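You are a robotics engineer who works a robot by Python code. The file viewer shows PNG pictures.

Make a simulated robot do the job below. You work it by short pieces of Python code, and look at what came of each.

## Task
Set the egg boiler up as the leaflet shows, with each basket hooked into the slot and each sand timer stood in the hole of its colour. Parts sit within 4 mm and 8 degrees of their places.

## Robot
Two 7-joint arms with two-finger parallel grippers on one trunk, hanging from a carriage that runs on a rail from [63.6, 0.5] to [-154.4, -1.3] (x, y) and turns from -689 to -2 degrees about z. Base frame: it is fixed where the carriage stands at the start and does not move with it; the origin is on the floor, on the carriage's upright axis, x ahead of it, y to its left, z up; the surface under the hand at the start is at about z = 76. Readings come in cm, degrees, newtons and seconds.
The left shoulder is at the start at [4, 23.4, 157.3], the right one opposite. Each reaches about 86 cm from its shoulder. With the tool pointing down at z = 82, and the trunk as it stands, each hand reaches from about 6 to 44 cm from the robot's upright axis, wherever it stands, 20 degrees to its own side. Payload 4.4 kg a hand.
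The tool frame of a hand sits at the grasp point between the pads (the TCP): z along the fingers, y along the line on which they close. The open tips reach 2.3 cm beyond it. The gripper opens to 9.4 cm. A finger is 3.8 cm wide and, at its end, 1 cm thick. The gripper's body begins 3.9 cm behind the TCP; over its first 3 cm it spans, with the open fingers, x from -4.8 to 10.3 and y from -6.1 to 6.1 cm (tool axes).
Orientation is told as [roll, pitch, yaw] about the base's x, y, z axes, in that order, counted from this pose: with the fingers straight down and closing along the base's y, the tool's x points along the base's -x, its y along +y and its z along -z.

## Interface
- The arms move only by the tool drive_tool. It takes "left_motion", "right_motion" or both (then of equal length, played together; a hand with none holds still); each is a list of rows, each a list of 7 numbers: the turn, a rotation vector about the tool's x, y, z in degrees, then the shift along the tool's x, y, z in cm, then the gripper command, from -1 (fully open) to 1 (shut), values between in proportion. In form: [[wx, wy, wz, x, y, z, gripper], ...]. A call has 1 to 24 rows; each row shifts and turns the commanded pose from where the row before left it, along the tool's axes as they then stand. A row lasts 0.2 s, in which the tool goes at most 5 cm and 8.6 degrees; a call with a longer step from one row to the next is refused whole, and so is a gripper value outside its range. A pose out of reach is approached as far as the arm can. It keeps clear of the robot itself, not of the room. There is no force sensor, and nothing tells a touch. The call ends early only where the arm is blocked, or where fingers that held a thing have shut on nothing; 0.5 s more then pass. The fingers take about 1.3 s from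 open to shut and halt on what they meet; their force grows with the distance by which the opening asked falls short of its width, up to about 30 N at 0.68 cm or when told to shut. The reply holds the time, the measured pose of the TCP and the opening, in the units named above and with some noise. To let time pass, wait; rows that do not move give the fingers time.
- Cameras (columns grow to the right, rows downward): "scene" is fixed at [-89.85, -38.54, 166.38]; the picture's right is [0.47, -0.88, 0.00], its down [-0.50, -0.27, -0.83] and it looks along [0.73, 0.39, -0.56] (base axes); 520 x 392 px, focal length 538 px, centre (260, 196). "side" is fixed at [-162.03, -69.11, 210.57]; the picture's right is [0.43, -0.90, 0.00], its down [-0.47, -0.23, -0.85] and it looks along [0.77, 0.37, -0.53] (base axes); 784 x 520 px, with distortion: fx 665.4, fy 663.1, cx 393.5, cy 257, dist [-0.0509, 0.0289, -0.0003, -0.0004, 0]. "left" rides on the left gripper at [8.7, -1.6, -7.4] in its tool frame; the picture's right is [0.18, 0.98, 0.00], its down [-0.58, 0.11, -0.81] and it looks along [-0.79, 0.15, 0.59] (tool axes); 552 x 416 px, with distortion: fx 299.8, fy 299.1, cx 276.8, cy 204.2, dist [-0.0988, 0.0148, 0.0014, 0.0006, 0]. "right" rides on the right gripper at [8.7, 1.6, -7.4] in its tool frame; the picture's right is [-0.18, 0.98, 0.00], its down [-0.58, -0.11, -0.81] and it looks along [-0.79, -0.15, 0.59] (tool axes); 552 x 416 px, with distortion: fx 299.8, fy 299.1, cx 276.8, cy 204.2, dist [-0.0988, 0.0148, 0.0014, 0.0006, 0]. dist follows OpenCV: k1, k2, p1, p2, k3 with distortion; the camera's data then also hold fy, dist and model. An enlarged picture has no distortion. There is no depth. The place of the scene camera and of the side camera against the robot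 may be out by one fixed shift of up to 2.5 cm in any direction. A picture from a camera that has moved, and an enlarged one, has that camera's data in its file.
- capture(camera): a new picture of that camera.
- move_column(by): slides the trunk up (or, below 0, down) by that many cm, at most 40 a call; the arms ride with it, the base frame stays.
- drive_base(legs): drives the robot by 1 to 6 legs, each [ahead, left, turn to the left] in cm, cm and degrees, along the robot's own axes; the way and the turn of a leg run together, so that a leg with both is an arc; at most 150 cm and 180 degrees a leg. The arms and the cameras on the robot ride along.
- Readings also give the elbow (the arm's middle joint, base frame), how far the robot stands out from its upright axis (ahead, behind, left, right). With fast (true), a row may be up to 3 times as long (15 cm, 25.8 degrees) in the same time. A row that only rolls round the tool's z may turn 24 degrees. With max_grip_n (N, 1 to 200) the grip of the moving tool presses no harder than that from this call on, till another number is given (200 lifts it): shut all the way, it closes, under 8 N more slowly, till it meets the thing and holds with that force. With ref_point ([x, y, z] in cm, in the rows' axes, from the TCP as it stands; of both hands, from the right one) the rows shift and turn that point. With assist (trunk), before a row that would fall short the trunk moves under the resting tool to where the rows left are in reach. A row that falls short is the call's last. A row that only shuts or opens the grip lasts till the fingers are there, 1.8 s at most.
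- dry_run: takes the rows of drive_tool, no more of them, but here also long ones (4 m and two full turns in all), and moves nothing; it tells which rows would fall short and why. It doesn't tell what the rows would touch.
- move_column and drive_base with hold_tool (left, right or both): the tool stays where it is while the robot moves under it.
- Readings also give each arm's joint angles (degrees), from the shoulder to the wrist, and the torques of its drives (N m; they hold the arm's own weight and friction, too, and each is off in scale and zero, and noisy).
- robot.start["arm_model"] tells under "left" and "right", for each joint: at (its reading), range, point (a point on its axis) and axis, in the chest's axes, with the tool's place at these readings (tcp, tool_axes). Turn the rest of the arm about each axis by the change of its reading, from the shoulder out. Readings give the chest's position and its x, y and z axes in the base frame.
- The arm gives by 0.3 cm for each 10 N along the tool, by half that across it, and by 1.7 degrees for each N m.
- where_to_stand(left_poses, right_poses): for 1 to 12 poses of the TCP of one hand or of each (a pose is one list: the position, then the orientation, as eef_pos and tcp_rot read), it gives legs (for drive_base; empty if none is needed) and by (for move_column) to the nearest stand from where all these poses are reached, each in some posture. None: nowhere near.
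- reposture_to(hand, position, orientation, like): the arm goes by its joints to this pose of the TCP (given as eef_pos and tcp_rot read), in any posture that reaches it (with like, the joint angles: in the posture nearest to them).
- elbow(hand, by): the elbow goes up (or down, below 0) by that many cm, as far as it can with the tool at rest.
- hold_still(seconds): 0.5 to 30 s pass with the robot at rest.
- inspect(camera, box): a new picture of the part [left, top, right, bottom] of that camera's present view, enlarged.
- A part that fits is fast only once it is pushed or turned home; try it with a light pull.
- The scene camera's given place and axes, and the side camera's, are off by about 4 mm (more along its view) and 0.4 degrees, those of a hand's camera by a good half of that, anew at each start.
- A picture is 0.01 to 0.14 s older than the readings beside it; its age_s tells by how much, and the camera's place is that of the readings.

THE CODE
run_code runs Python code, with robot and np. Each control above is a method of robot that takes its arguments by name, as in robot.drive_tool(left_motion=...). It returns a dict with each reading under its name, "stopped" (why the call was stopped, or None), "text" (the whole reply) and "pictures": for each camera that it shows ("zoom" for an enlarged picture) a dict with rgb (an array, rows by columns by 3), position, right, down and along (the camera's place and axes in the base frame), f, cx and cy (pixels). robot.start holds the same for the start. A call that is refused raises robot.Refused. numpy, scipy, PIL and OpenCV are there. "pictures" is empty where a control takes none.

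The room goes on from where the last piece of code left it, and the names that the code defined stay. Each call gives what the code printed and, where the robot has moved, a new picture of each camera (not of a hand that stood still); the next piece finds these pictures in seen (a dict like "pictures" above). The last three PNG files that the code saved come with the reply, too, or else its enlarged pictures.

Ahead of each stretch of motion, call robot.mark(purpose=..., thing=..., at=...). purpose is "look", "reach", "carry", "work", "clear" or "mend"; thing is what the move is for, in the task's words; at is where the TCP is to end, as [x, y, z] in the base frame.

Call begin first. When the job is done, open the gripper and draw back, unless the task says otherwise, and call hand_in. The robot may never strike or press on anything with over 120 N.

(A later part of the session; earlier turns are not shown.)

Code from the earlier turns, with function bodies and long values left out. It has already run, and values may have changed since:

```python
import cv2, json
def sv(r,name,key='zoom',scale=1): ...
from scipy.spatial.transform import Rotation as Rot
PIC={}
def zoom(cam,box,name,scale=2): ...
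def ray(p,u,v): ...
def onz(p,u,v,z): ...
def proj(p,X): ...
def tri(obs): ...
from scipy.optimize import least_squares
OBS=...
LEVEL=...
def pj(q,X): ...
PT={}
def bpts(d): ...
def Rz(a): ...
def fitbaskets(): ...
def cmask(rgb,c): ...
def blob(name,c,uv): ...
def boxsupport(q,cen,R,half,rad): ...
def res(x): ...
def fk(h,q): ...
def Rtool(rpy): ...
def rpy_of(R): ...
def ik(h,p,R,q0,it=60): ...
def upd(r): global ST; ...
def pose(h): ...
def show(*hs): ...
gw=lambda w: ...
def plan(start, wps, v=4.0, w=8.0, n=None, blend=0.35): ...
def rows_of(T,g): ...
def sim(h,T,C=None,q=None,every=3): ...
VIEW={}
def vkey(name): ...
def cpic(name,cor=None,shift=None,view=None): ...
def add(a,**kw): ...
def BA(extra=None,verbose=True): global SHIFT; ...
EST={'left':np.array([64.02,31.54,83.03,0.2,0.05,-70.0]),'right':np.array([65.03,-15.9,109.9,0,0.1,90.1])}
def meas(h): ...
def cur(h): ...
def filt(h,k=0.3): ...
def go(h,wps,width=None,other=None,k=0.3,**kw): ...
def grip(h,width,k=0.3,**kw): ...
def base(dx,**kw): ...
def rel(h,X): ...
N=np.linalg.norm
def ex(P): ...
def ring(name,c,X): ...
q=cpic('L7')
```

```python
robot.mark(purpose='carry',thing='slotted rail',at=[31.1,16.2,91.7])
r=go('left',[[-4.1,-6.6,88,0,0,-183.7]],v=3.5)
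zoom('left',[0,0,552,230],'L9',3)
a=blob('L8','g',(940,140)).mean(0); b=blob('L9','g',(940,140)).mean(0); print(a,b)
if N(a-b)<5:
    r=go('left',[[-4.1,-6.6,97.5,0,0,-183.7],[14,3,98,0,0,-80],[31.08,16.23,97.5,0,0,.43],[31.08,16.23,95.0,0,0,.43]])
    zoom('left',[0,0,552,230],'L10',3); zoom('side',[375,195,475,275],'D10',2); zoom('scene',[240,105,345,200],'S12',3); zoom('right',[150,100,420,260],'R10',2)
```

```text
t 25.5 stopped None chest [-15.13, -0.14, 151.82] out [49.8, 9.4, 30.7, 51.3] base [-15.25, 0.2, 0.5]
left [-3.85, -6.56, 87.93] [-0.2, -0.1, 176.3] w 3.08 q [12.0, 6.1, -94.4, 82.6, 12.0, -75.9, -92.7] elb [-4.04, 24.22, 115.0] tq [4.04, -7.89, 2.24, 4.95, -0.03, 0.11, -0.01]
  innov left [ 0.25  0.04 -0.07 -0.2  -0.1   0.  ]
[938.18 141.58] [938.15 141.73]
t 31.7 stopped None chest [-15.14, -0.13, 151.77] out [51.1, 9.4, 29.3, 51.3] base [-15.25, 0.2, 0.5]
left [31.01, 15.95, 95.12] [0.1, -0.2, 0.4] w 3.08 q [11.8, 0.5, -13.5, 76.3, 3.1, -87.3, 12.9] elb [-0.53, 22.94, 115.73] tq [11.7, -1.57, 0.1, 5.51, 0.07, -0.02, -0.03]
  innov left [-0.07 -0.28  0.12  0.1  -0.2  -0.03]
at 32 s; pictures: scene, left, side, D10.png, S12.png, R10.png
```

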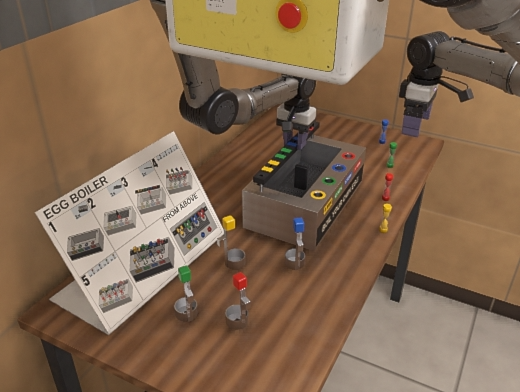

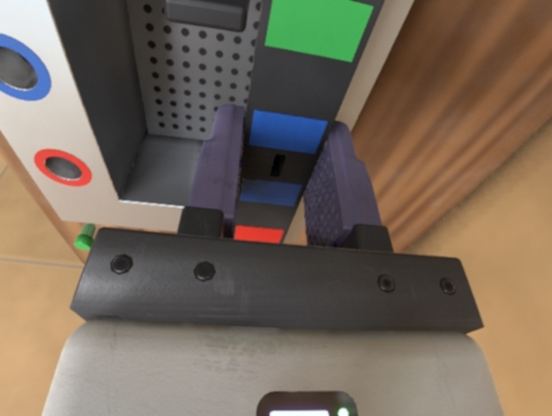

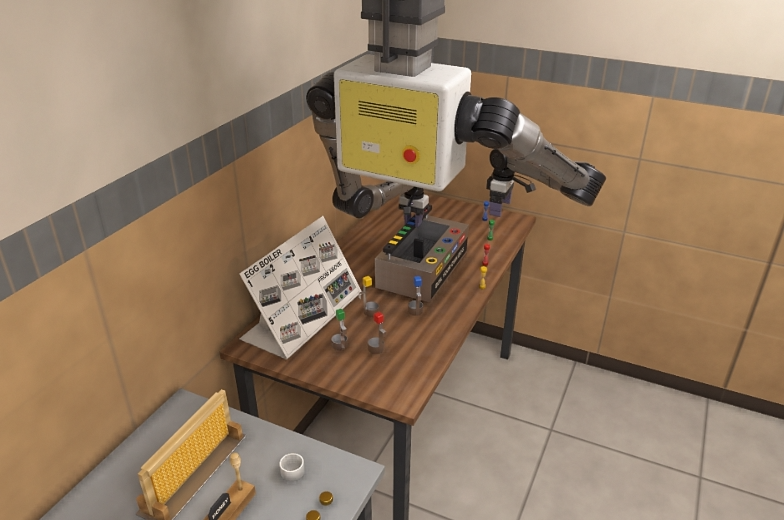

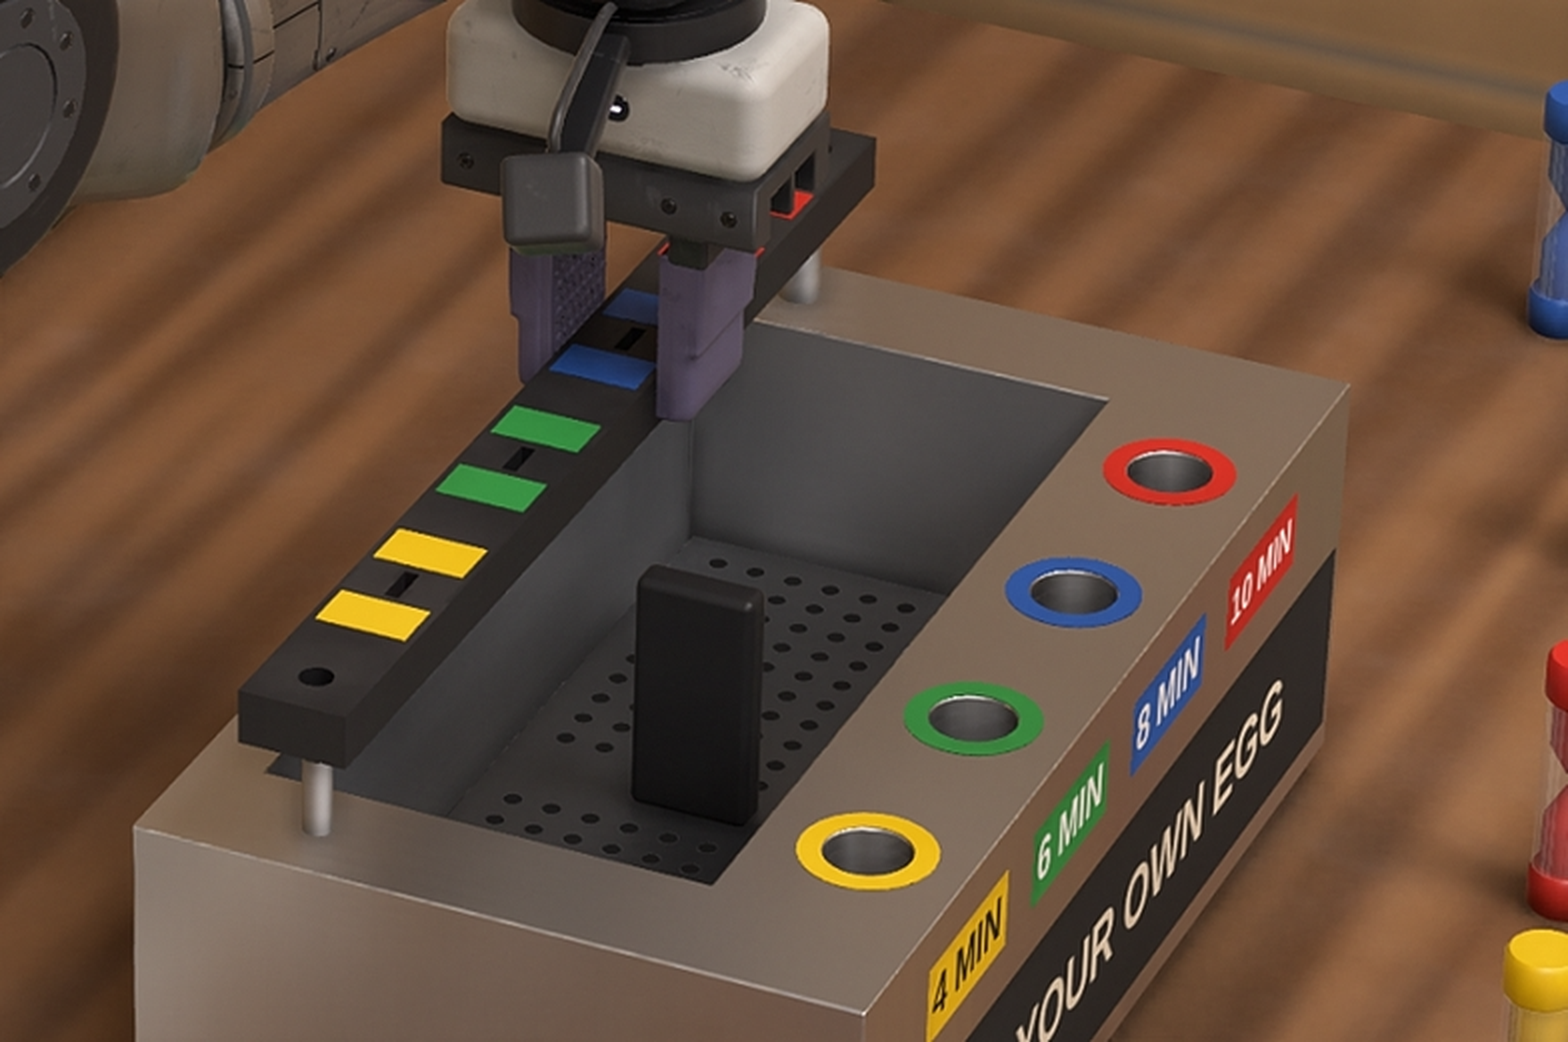

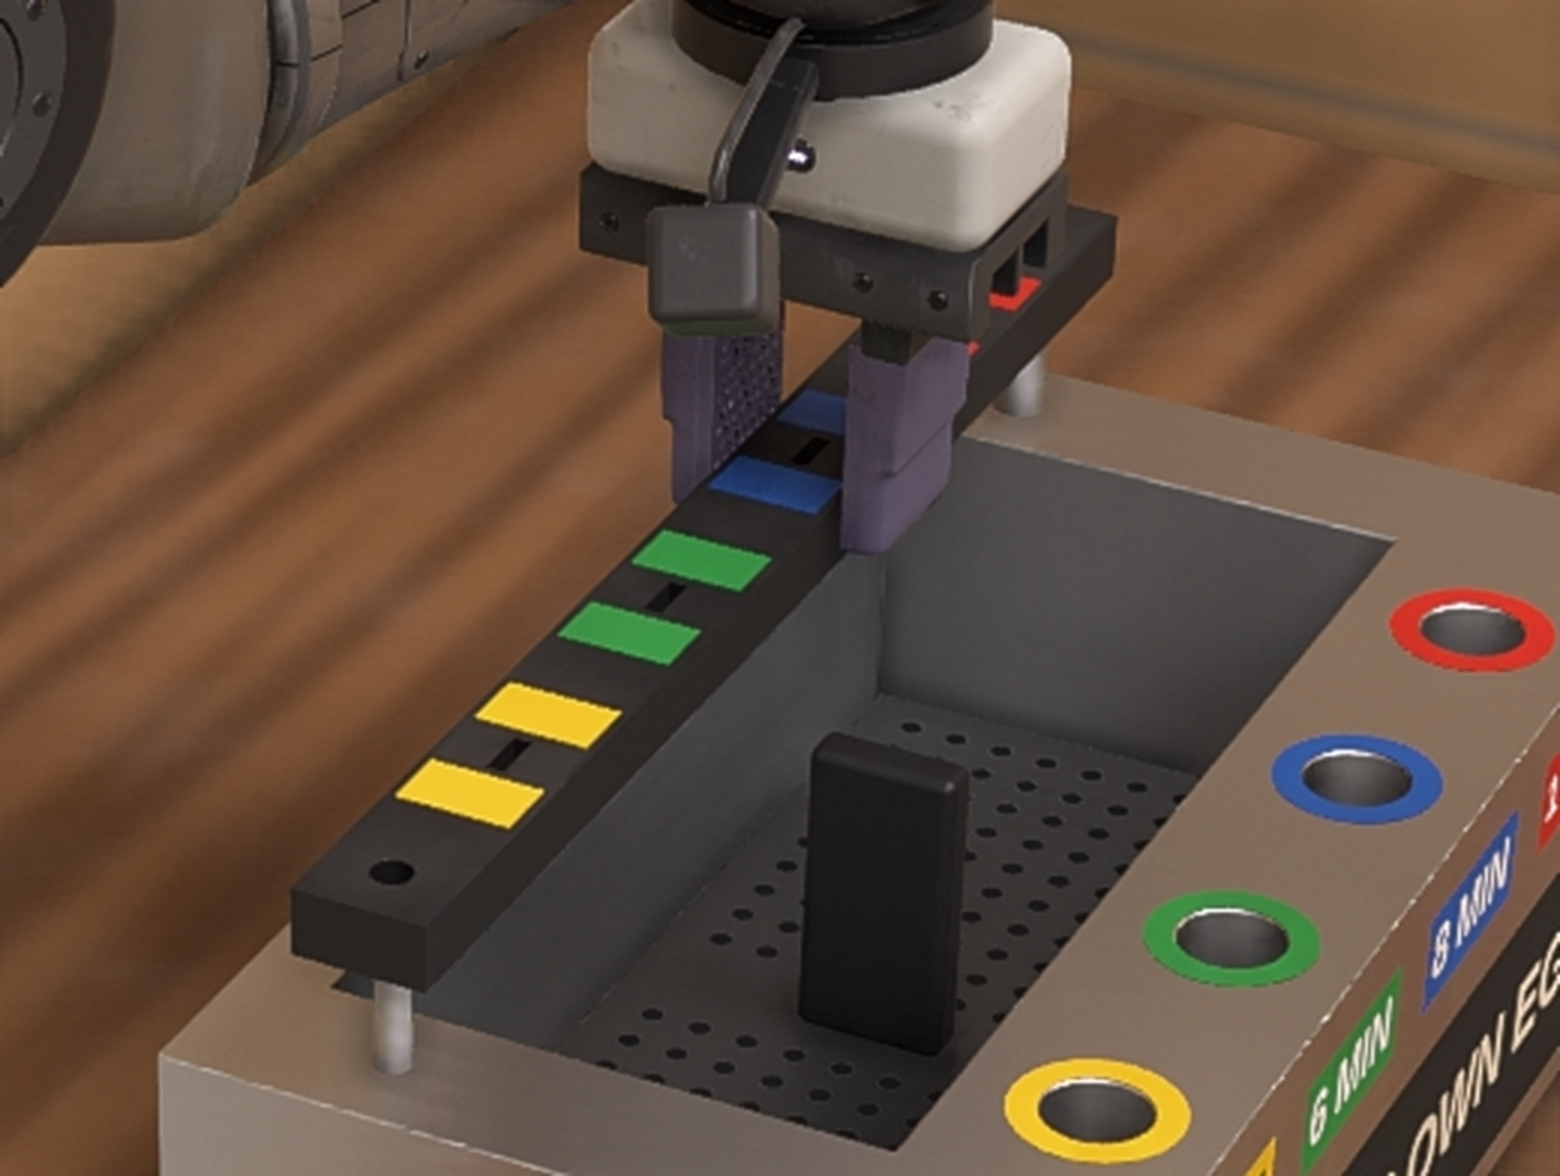

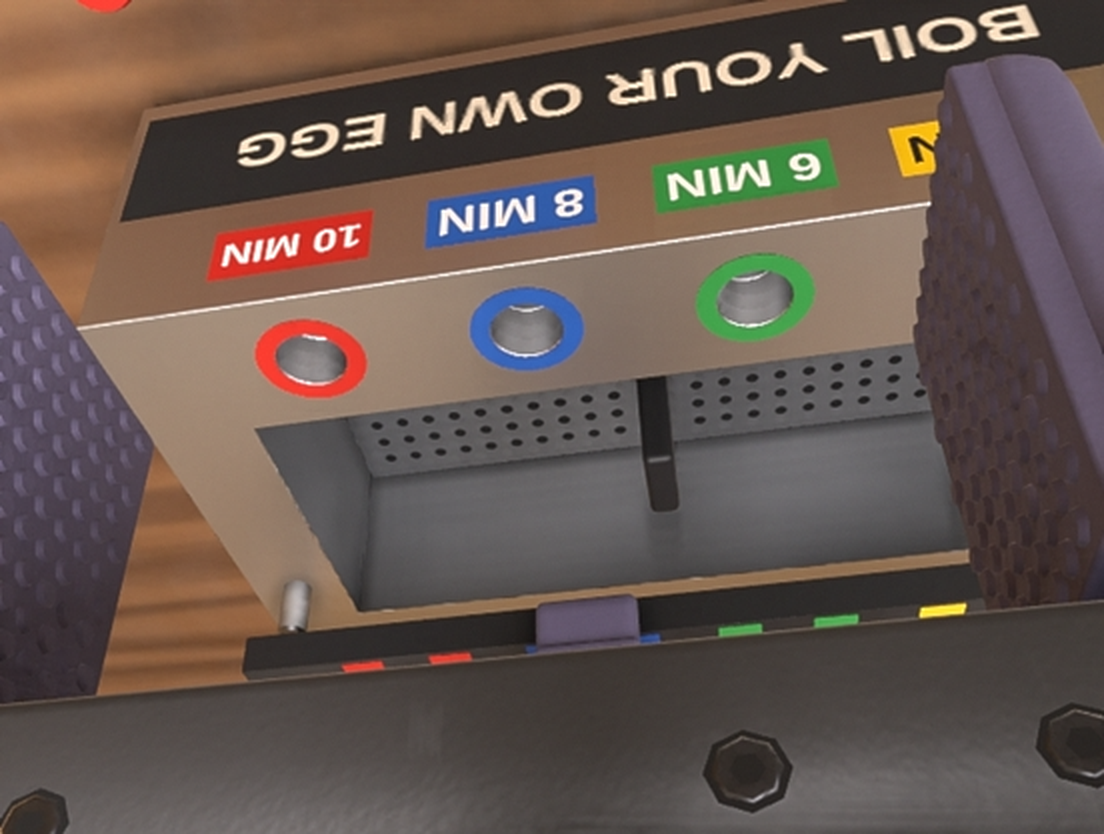

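```python
add('L10',H_r=ring('L10','r',PT['H_r'])[0])
for c in 'rbgy': add('D10',**{'H_'+c:ring('D10',c,PT['H_'+c])[0]}); add('S12',**{'H_'+c:ring('S12',c,PT['H_'+c])[0]})
add('R5',I_pp=(358,612))
add('S12',q_sb=(814,451),Q_m=(393,1064),Q_p=(1021,404)); add('D10',q_sb=(630,337),Q_m=(317,829),Q_p=(800,294)); add('L10',q_sb=(836,539)); add('R5',Q_p=(297,590))
LEVEL[0]+=['Q_m','Q_p']
ex0=ex
def ex(P): return ex0(P)+list((P['P_m']-P['Q_m'])[:2]/.04)+list((P['P_p']-P['Q_p'])[:2]/.04)+[(N(P['Q_m']-P['Q_p'])-N(P['r_hy']-P['r_hr']))/.03]
BA(ex,verbose='qQPHIB')
def fitpose(obs,x0,prior=None):
    def res(x):
        R=Rot.from_euler('xyz',x[3:6],degrees=True).as_matrix(); r=[]
        for a,X,uv in obs: r+=list((pj(cpic(a),x[:3]+R@np.array(X))-uv)/1.5)
        if prior is not None: r+=list((x-x0)/np.array(prior))
        return r
    s=least_squares(res,np.array(x0,float)); print('fit',s.x,'sd',np.sqrt(np.diag(np.linalg.inv(s.jac.T@s.jac))),'rms',np.std(s.fun).round(2)); return s.x
q=cpic('S6'); cs=[onz(q,*uv,PT['r_sb'][2]) for uv in [(349,1026),(485,1089),(1215,103),(1098,62)]]; print(N(cs[0]-cs[1]),N(cs[1]-cs[2]),N(cs[2]-cs[3]),N(cs[3]-cs[0]))
o,d=ray(q,482,1143); print('thick',cs[1]-(o+d*(cs[1][0]-o[0])/d[0]))
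Lh,Wh,Th=17.96,1.54,1.5
ob=[('S12',(-16.45,0,0),(392,872)),('S12',(-11.23,0,0),(510,755)),('S12',(-3.74,0,0),(665,598)),('S12',(3.74,0,0),(814,451)),('S12',(-Lh,Wh,0),(291,888)),('S12',(-Lh,-Wh,0),(427,926)),('S12',(Lh,-Wh,0),(1118,216)),('S12',(-Lh,-Wh,-Th),(426,993)),
('D10',(-16.45,0,0),(316,676)),('D10',(-11.23,0,0),(403,584)),('D10',(-3.74,0,0),(518,458)),('D10',(3.74,0,0),(630,337)),('D10',(-Lh,Wh,0),(239,690)),('D10',(-Lh,-Wh,0),(346,716)),('D10',(Lh,-Wh,0),(876,138)),
('R5',(Lh,-Wh,-Th),(247,639)),('R5',(Lh,-Wh,0),(243,672)),('L10',(3.74,0,0),(836,539)),('L10',(-3.74+.69,0,0),(981,16))]
x=fitpose(ob,[27.3,16.2,94.05,0,0,.4],[1,1,.3,.5,.3,.3])
R=Rot.from_euler('xyz',x[3:6],degrees=True).as_matrix()
print(x[:3]+R@[-16.45,0,-Th]-PT['P_m'],x[:3]+R@[16.45,0,-Th]-PT['P_p'],EST['left'])
```

```text
cost 71.3 shift [-1.08  1.04 -0.85]
S [-0.06  0.01 -0.02  0.22  0.13 -0.35] [0.22 0.22 0.42 0.05 0.06 0.06]
D [-0.01  0.04  0.03 -0.1   0.14 -0.33] [0.22 0.22 0.42 0.05 0.06 0.06]
L [-0.16 -0.14 -0.29 -0.1   0.29  0.23] [0.05 0.12 0.09 0.09 0.08 0.07]
R [ 0.33 -0.01 -0.4  -0.16 -0.06  0.12] [0.06 0.11 0.1  0.09 0.08 0.07]
B_pp [45.72 20.78 89.04] [0.06 0.05 0.14]
B_pm [45.92 -0.04 89.03] [0.04 0.04 0.14]
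B_mp [ 8.87 20.47 89.03] [0.08 0.06 0.14]
B_mm [ 9.12 -0.37 89.02] [0.05 0.04 0.14]
I_pp [41.86 18.81 89.02] [0.05 0.04 0.14]
I_pm [41.91  5.85 89.03] [0.05 0.04 0.14]
I_mp [12.89 18.56 89.03] [0.07 0.06 0.14]
I_mm [12.99  5.63 89.03] [0.07 0.05 0.14]
H_r [38.74  2.74 89.05] [0.04 0.04 0.14]
H_b [31.27  2.69 89.04] [0.05 0.04 0.14]
H_g [23.79  2.63 89.04] [0.05 0.04 0.14]
H_y [16.28  2.57 89.05] [0.05 0.04 0.14]
P_p [43.82 16.33 91.4 ] [0.05 0.04 0.15]
P_m [10.91 16.09 91.4 ] [0.07 0.05 0.15]
q_sb [30.82 16.04 94.01] [0.17 0.07 0.19]
Q_m [10.91 16.09 89.03] [0.06 0.05 0.14]
Q_p [43.85 16.31 89.04] [0.05 0.04 0.14]
3.048918163150569 35.940690852492736 2.999396017426436 35.905243437543774
thick [0.   0.   1.54]
fit [27.08 16.04 93.97  0.11 -0.21  0.25] sd [0.01 0.01 0.02 0.38 0.05 0.04] rms 0.67
[-0.28 -0.12  1.01] [-0.29 -0.21  1.13] [31.06 16.15 95.04  0.03 -0.06  0.42]
at 32 s; pictures: none, as the robot has not moved
```

```python
def nudge(h,d,**kw): return go(h,[cur(h)+np.array(list(d)+[0]*(6-len(d)),float)],**kw)
r=nudge('left',[0.28,0.18,-0.7,0,0.15,0.16],v=1)
zoom('left',[0,0,552,230],'L11',3); zoom('side',[375,195,475,275],'D11',2); zoom('scene',[240,105,345,200],'S13',3); zoom('right',[150,100,420,260],'R11',2)
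def track(a,b,uv,h=30,s=60):
    A=cv2.cvtColor(PIC[a]['rgb'],cv2.COLOR_RGB2GRAY).astype(np.float32);B=cv2.cvtColor(PIC[b]['rgb'],cv2.COLOR_RGB2GRAY).astype(np.float32)
    A=np.pad(A,200,'edge');B=np.pad(B,200,'edge')
    u,v=int(round(uv[0]))+200,int(round(uv[1]))+200
    m=cv2.matchTemplate(B[v-h-s:v+h+s,u-h-s:u+h+s],A[v-h:v+h,u-h:u+h],cv2.TM_CCOEFF_NORMED)
    j,i=np.unravel_index(m[1:-1,1:-1].argmax(),m[1:-1,1:-1].shape); j+=1;i+=1
    f=lambda a,b,c:.5*(a-c)/(a-2*b+c)
    return (uv[0]+i-s+f(*m[j,i-1:i+2]),uv[1]+j-s+f(*m[j-1:j+2,i])),m[j,i]
mp={'S12':'S13','D10':'D11','R5':'R11'}; src={'S12':'S12','D10':'D10','R5':'R10'}
ob2=[]
for a,X,uv in ob:
    if a in mp:
        t,sc=track(src[a],mp[a],uv,h=12 if a=='R5' else 24,s=45); print(a,X,np.array(t)-uv,round(sc,2))
        if sc>.85: ob2.append((a,X,t))
x=fitpose(ob2,[27.36,16.2,93.27,0,0,.4],[1,1,.1,.5,.3,.3])
R=Rot.from_euler('xyz',x[3:6],degrees=True).as_matrix()
print(x[:3]+R@[-16.45,0,-Th]-PT['P_m'],x[:3]+R@[16.45,0,-Th]-PT['P_p'],EST['left'])
```

```text
t 32.5 stopped None chest [-15.14, -0.14, 151.77] out [51.5, 9.4, 29.3, 51.3] base [-15.24, 0.2, 0.5]
left [31.38, 16.3, 94.22] [-0.2, 0.1, 0.6] w 3.08 q [12.7, 0.4, -13.1, 73.7, 3.4, -86.0, 12.9] elb [-0.06, 22.92, 115.89] tq [12.61, -2.52, 0.06, 5.43, -0.08, 0.07, 0.07]
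  innov left [ 0.04 -0.03 -0.12 -0.23  0.01  0.02]
S12 (-16.45, 0, 0) [ 5.11 13.7 ] 0.98
S12 (-11.23, 0, 0) [ 2.91 14.69] 0.98
S12 (-3.74, 0, 0) [-0.98 15.99] 0.98
S12 (3.74, 0, 0) [-3.24 17.36] 0.98
S12 (-17.96, 1.54, 0) [ 6.35 10.78] 0.87
S12 (-17.96, -1.54, 0) [ 5.61 12.67] 0.97
S12 (17.96, -1.54, 0) [-9.49 19.25] 0.96
S12 (-17.96, -1.54, -1.5) [ 0.34 11.27] 0.94
D10 (-16.45, 0, 0) [ 3.96 11.06] 0.99
D10 (-11.23, 0, 0) [ 2.31 11.9 ] 0.99
D10 (-3.74, 0, 0) [-0.22 13.03] 0.99
D10 (3.74, 0, 0) [-2.54 14.11] 0.98
D10 (-17.96, 1.54, 0) [ 32.22 -20.79] 0.72
D10 (-17.96, -1.54, 0) [ 4.3  10.42] 0.94
D10 (17.96, -1.54, 0) [-6.69 15.75] 0.98
R5 (17.96, -1.54, -1.5) [ -2.54 -11.15] 0.95
R5 (17.96, -1.54, 0) [ 6.12 -0.41] 0.86
fit [27.17 16.13 93.51  0.3   0.17  0.74] sd [0.06 0.03 0.04 0.39 0.05 0.05] rms 1.61
[-0.2  -0.16  0.65] [-0.21  0.03  0.56] [31.35 16.32 94.3  -0.04  0.09  0.59]
at 32 s; pictures: scene, left, side, D11.png, S13.png, R11.png
```

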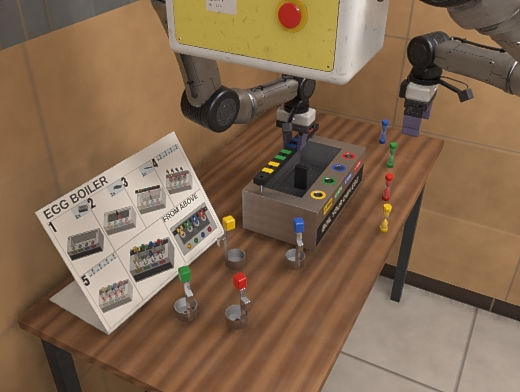

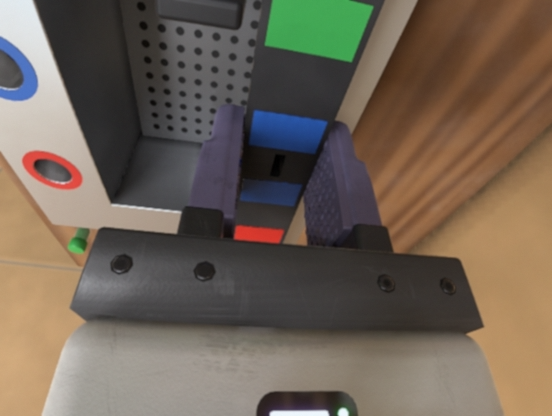

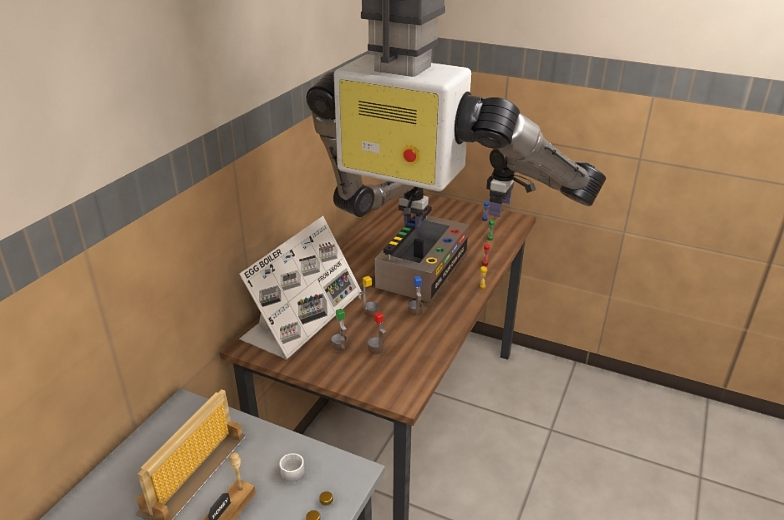

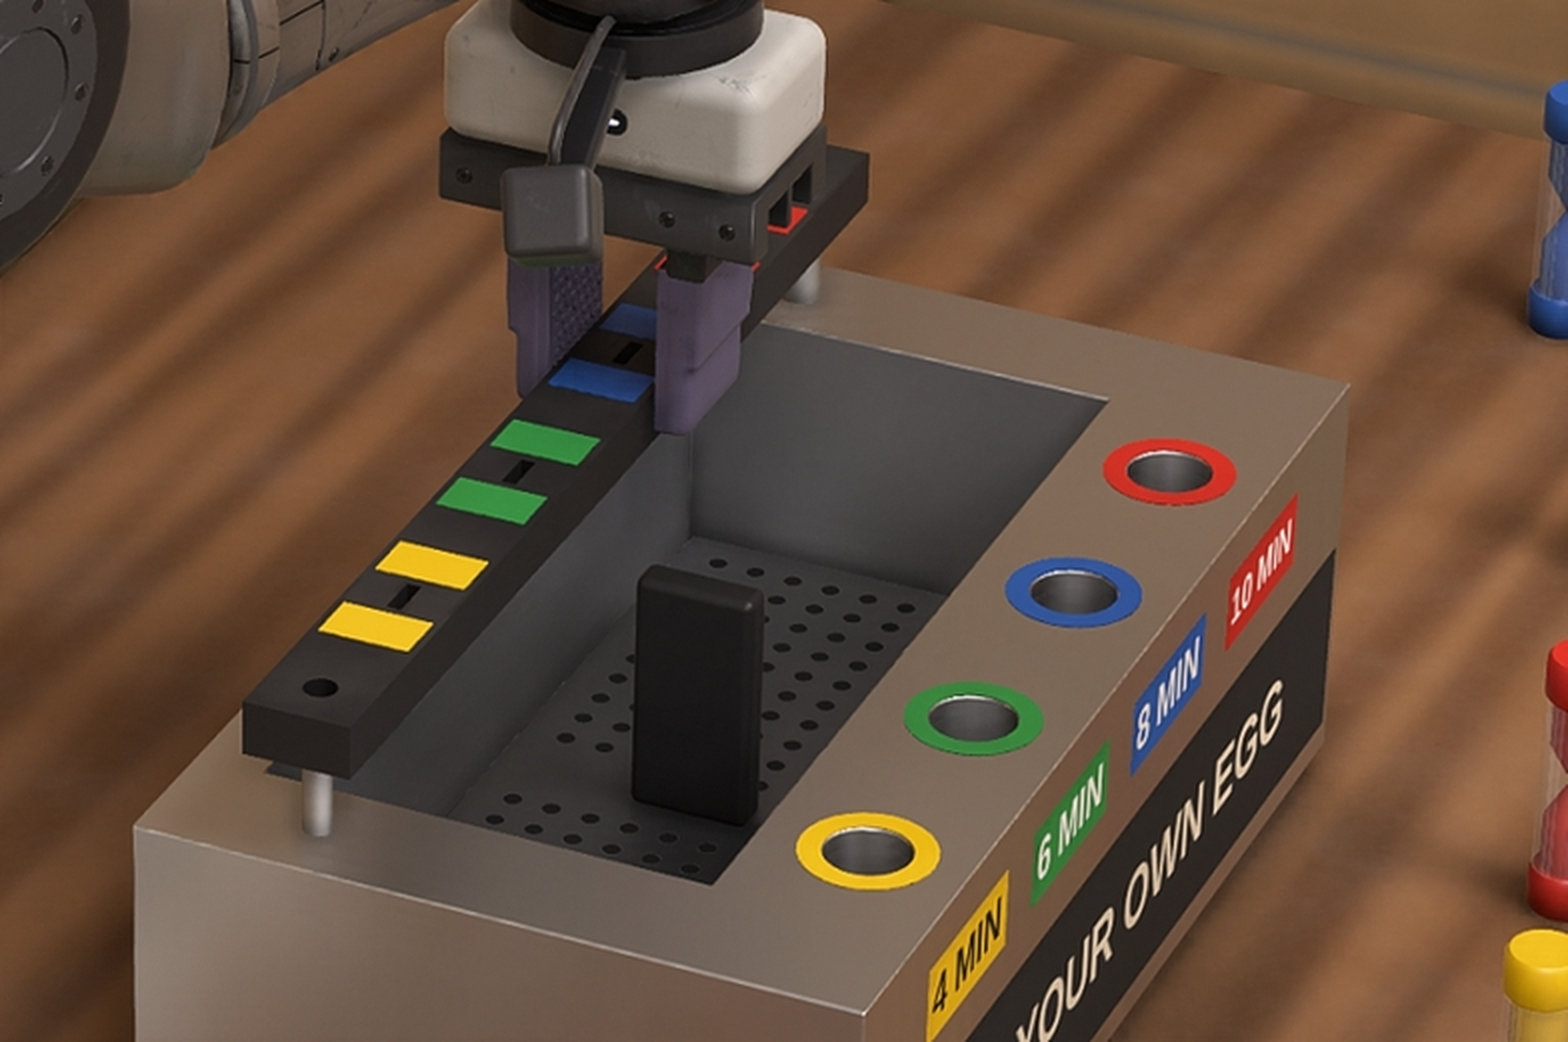

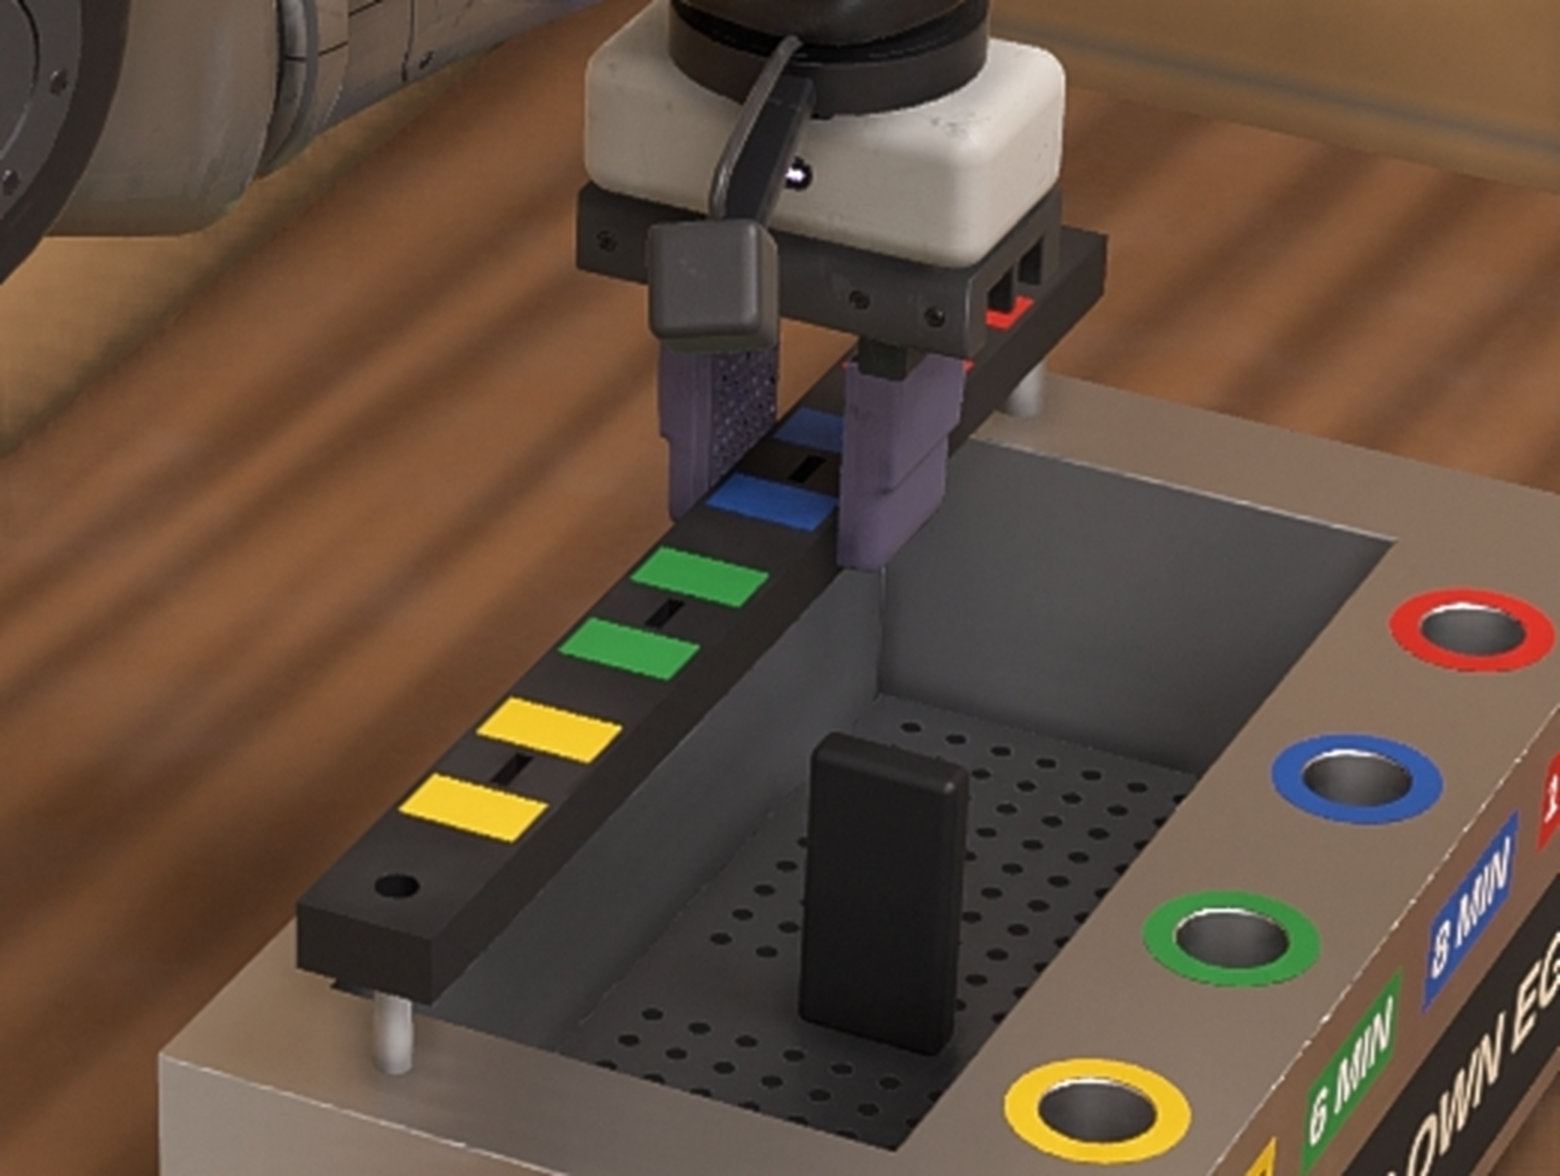

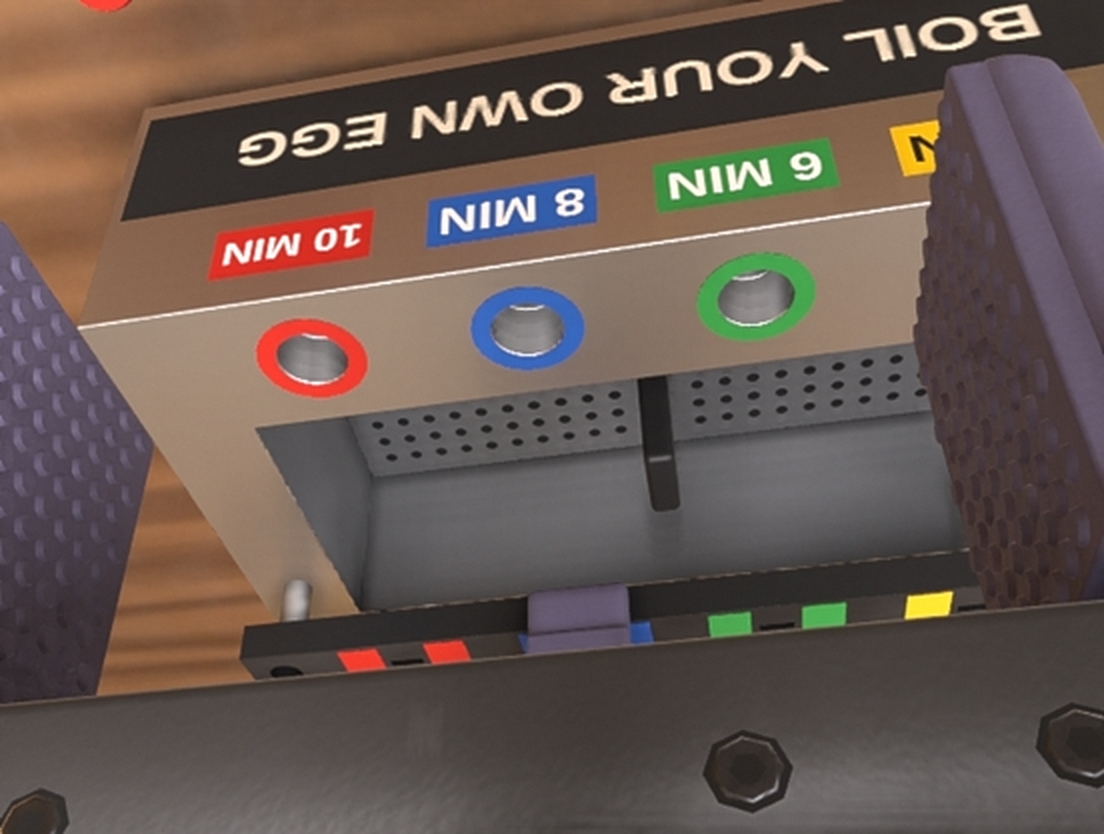

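```python
ob3=[o for o in ob2 if o[0]!='R5' and o[1][2]==0]+[('R5',(Lh,-Wh,-Th),(244,628.5)),('R5',(Lh,-Wh,0),(239.5,660)),('R5',(16.45,0,0),(286,673.5)),('R5',(11.23,0,0),(407,662)),('R5',(-3.74,0,0),(776,627))]
x=fitpose(ob3,[27.36,16.2,93.27,0,0,.4],[1,1,.1,.5,.3,.3])
R=Rot.from_euler('xyz',x[3:6],degrees=True).as_matrix()
print(x[:3]+R@[-16.45,0,-Th]-PT['P_m'],x[:3]+R@[16.45,0,-Th]-PT['P_p'],EST['left'])
```

```text
fit [27.49 16.26 93.3   0.14  0.19  0.69] sd [0.03 0.02 0.02 0.41 0.05 0.05] rms 0.62
[ 0.12 -0.02  0.45] [0.11 0.14 0.34] [31.35 16.32 94.3  -0.04  0.09  0.59]
at 32 s; pictures: none, as the robot has not moved
```

```python
c=cur('left')
r=go('left',[c+[-.09,-.06,-.25,0,-.05,-.12],c+[-.09,-.06,-1.2,0,-.05,-.12]],v=0.6)
zoom('left',[0,0,552,230],'L12',3)
a=blob('L11','g',(940,140)).mean(0); b=blob('L12','g',(940,140)).mean(0); print(a,b)
if N(a-b)<4 and meas('left')[2]<c[2]-0.95:
    r=nudge('left',[0,0,-1.55],v=0.8)
    zoom('left',[0,0,552,230],'L13',3); print(blob('L13','g',(940,140)).mean(0))
zoom('side',[375,195,475,275],'D12',2);  zoom('right',[150,100,420,260],'R12',2)
```

```text
t 33.4 stopped None chest [-15.14, -0.13, 151.77] out [51.4, 9.4, 29.2, 51.3] base [-15.25, 0.2, 0.5]
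left [31.2, 16.29, 93.06] [-0.1, 0.1, 0.5] w 3.08 q [12.9, 0.3, -13.2, 71.2, 3.4, -83.7, 12.8] elb [-0.32, 22.7, 116.07] tq [12.44, -2.43, 0.3, 5.55, 0.09, 0.01, 0.02]
  innov left [-0.06  0.03 -0.04 -0.06  0.06  0.03]
[940.05 141.51] [940.1  141.61]
t 34.5 stopped None chest [-15.13, -0.14, 151.78] out [51.5, 9.4, 29.2, 51.3] base [-15.25, 0.2, 0.5]
left [31.34, 16.3, 91.74] [-0.1, 0.0, 0.5] w 3.08 q [13.5, 0.1, -13.3, 67.8, 3.3, -81.0, 12.6] elb [0.49, 22.85, 116.0] tq [10.82, -0.48, 0.74, 4.86, -0.11, 0.06, -0.09]
  innov left [ 0.1   0.03  0.2  -0.04 -0.06  0.02]
[940.19 141.16]
at 34 s; pictures: scene, left, side, L13.png, D12.png, R12.png
```

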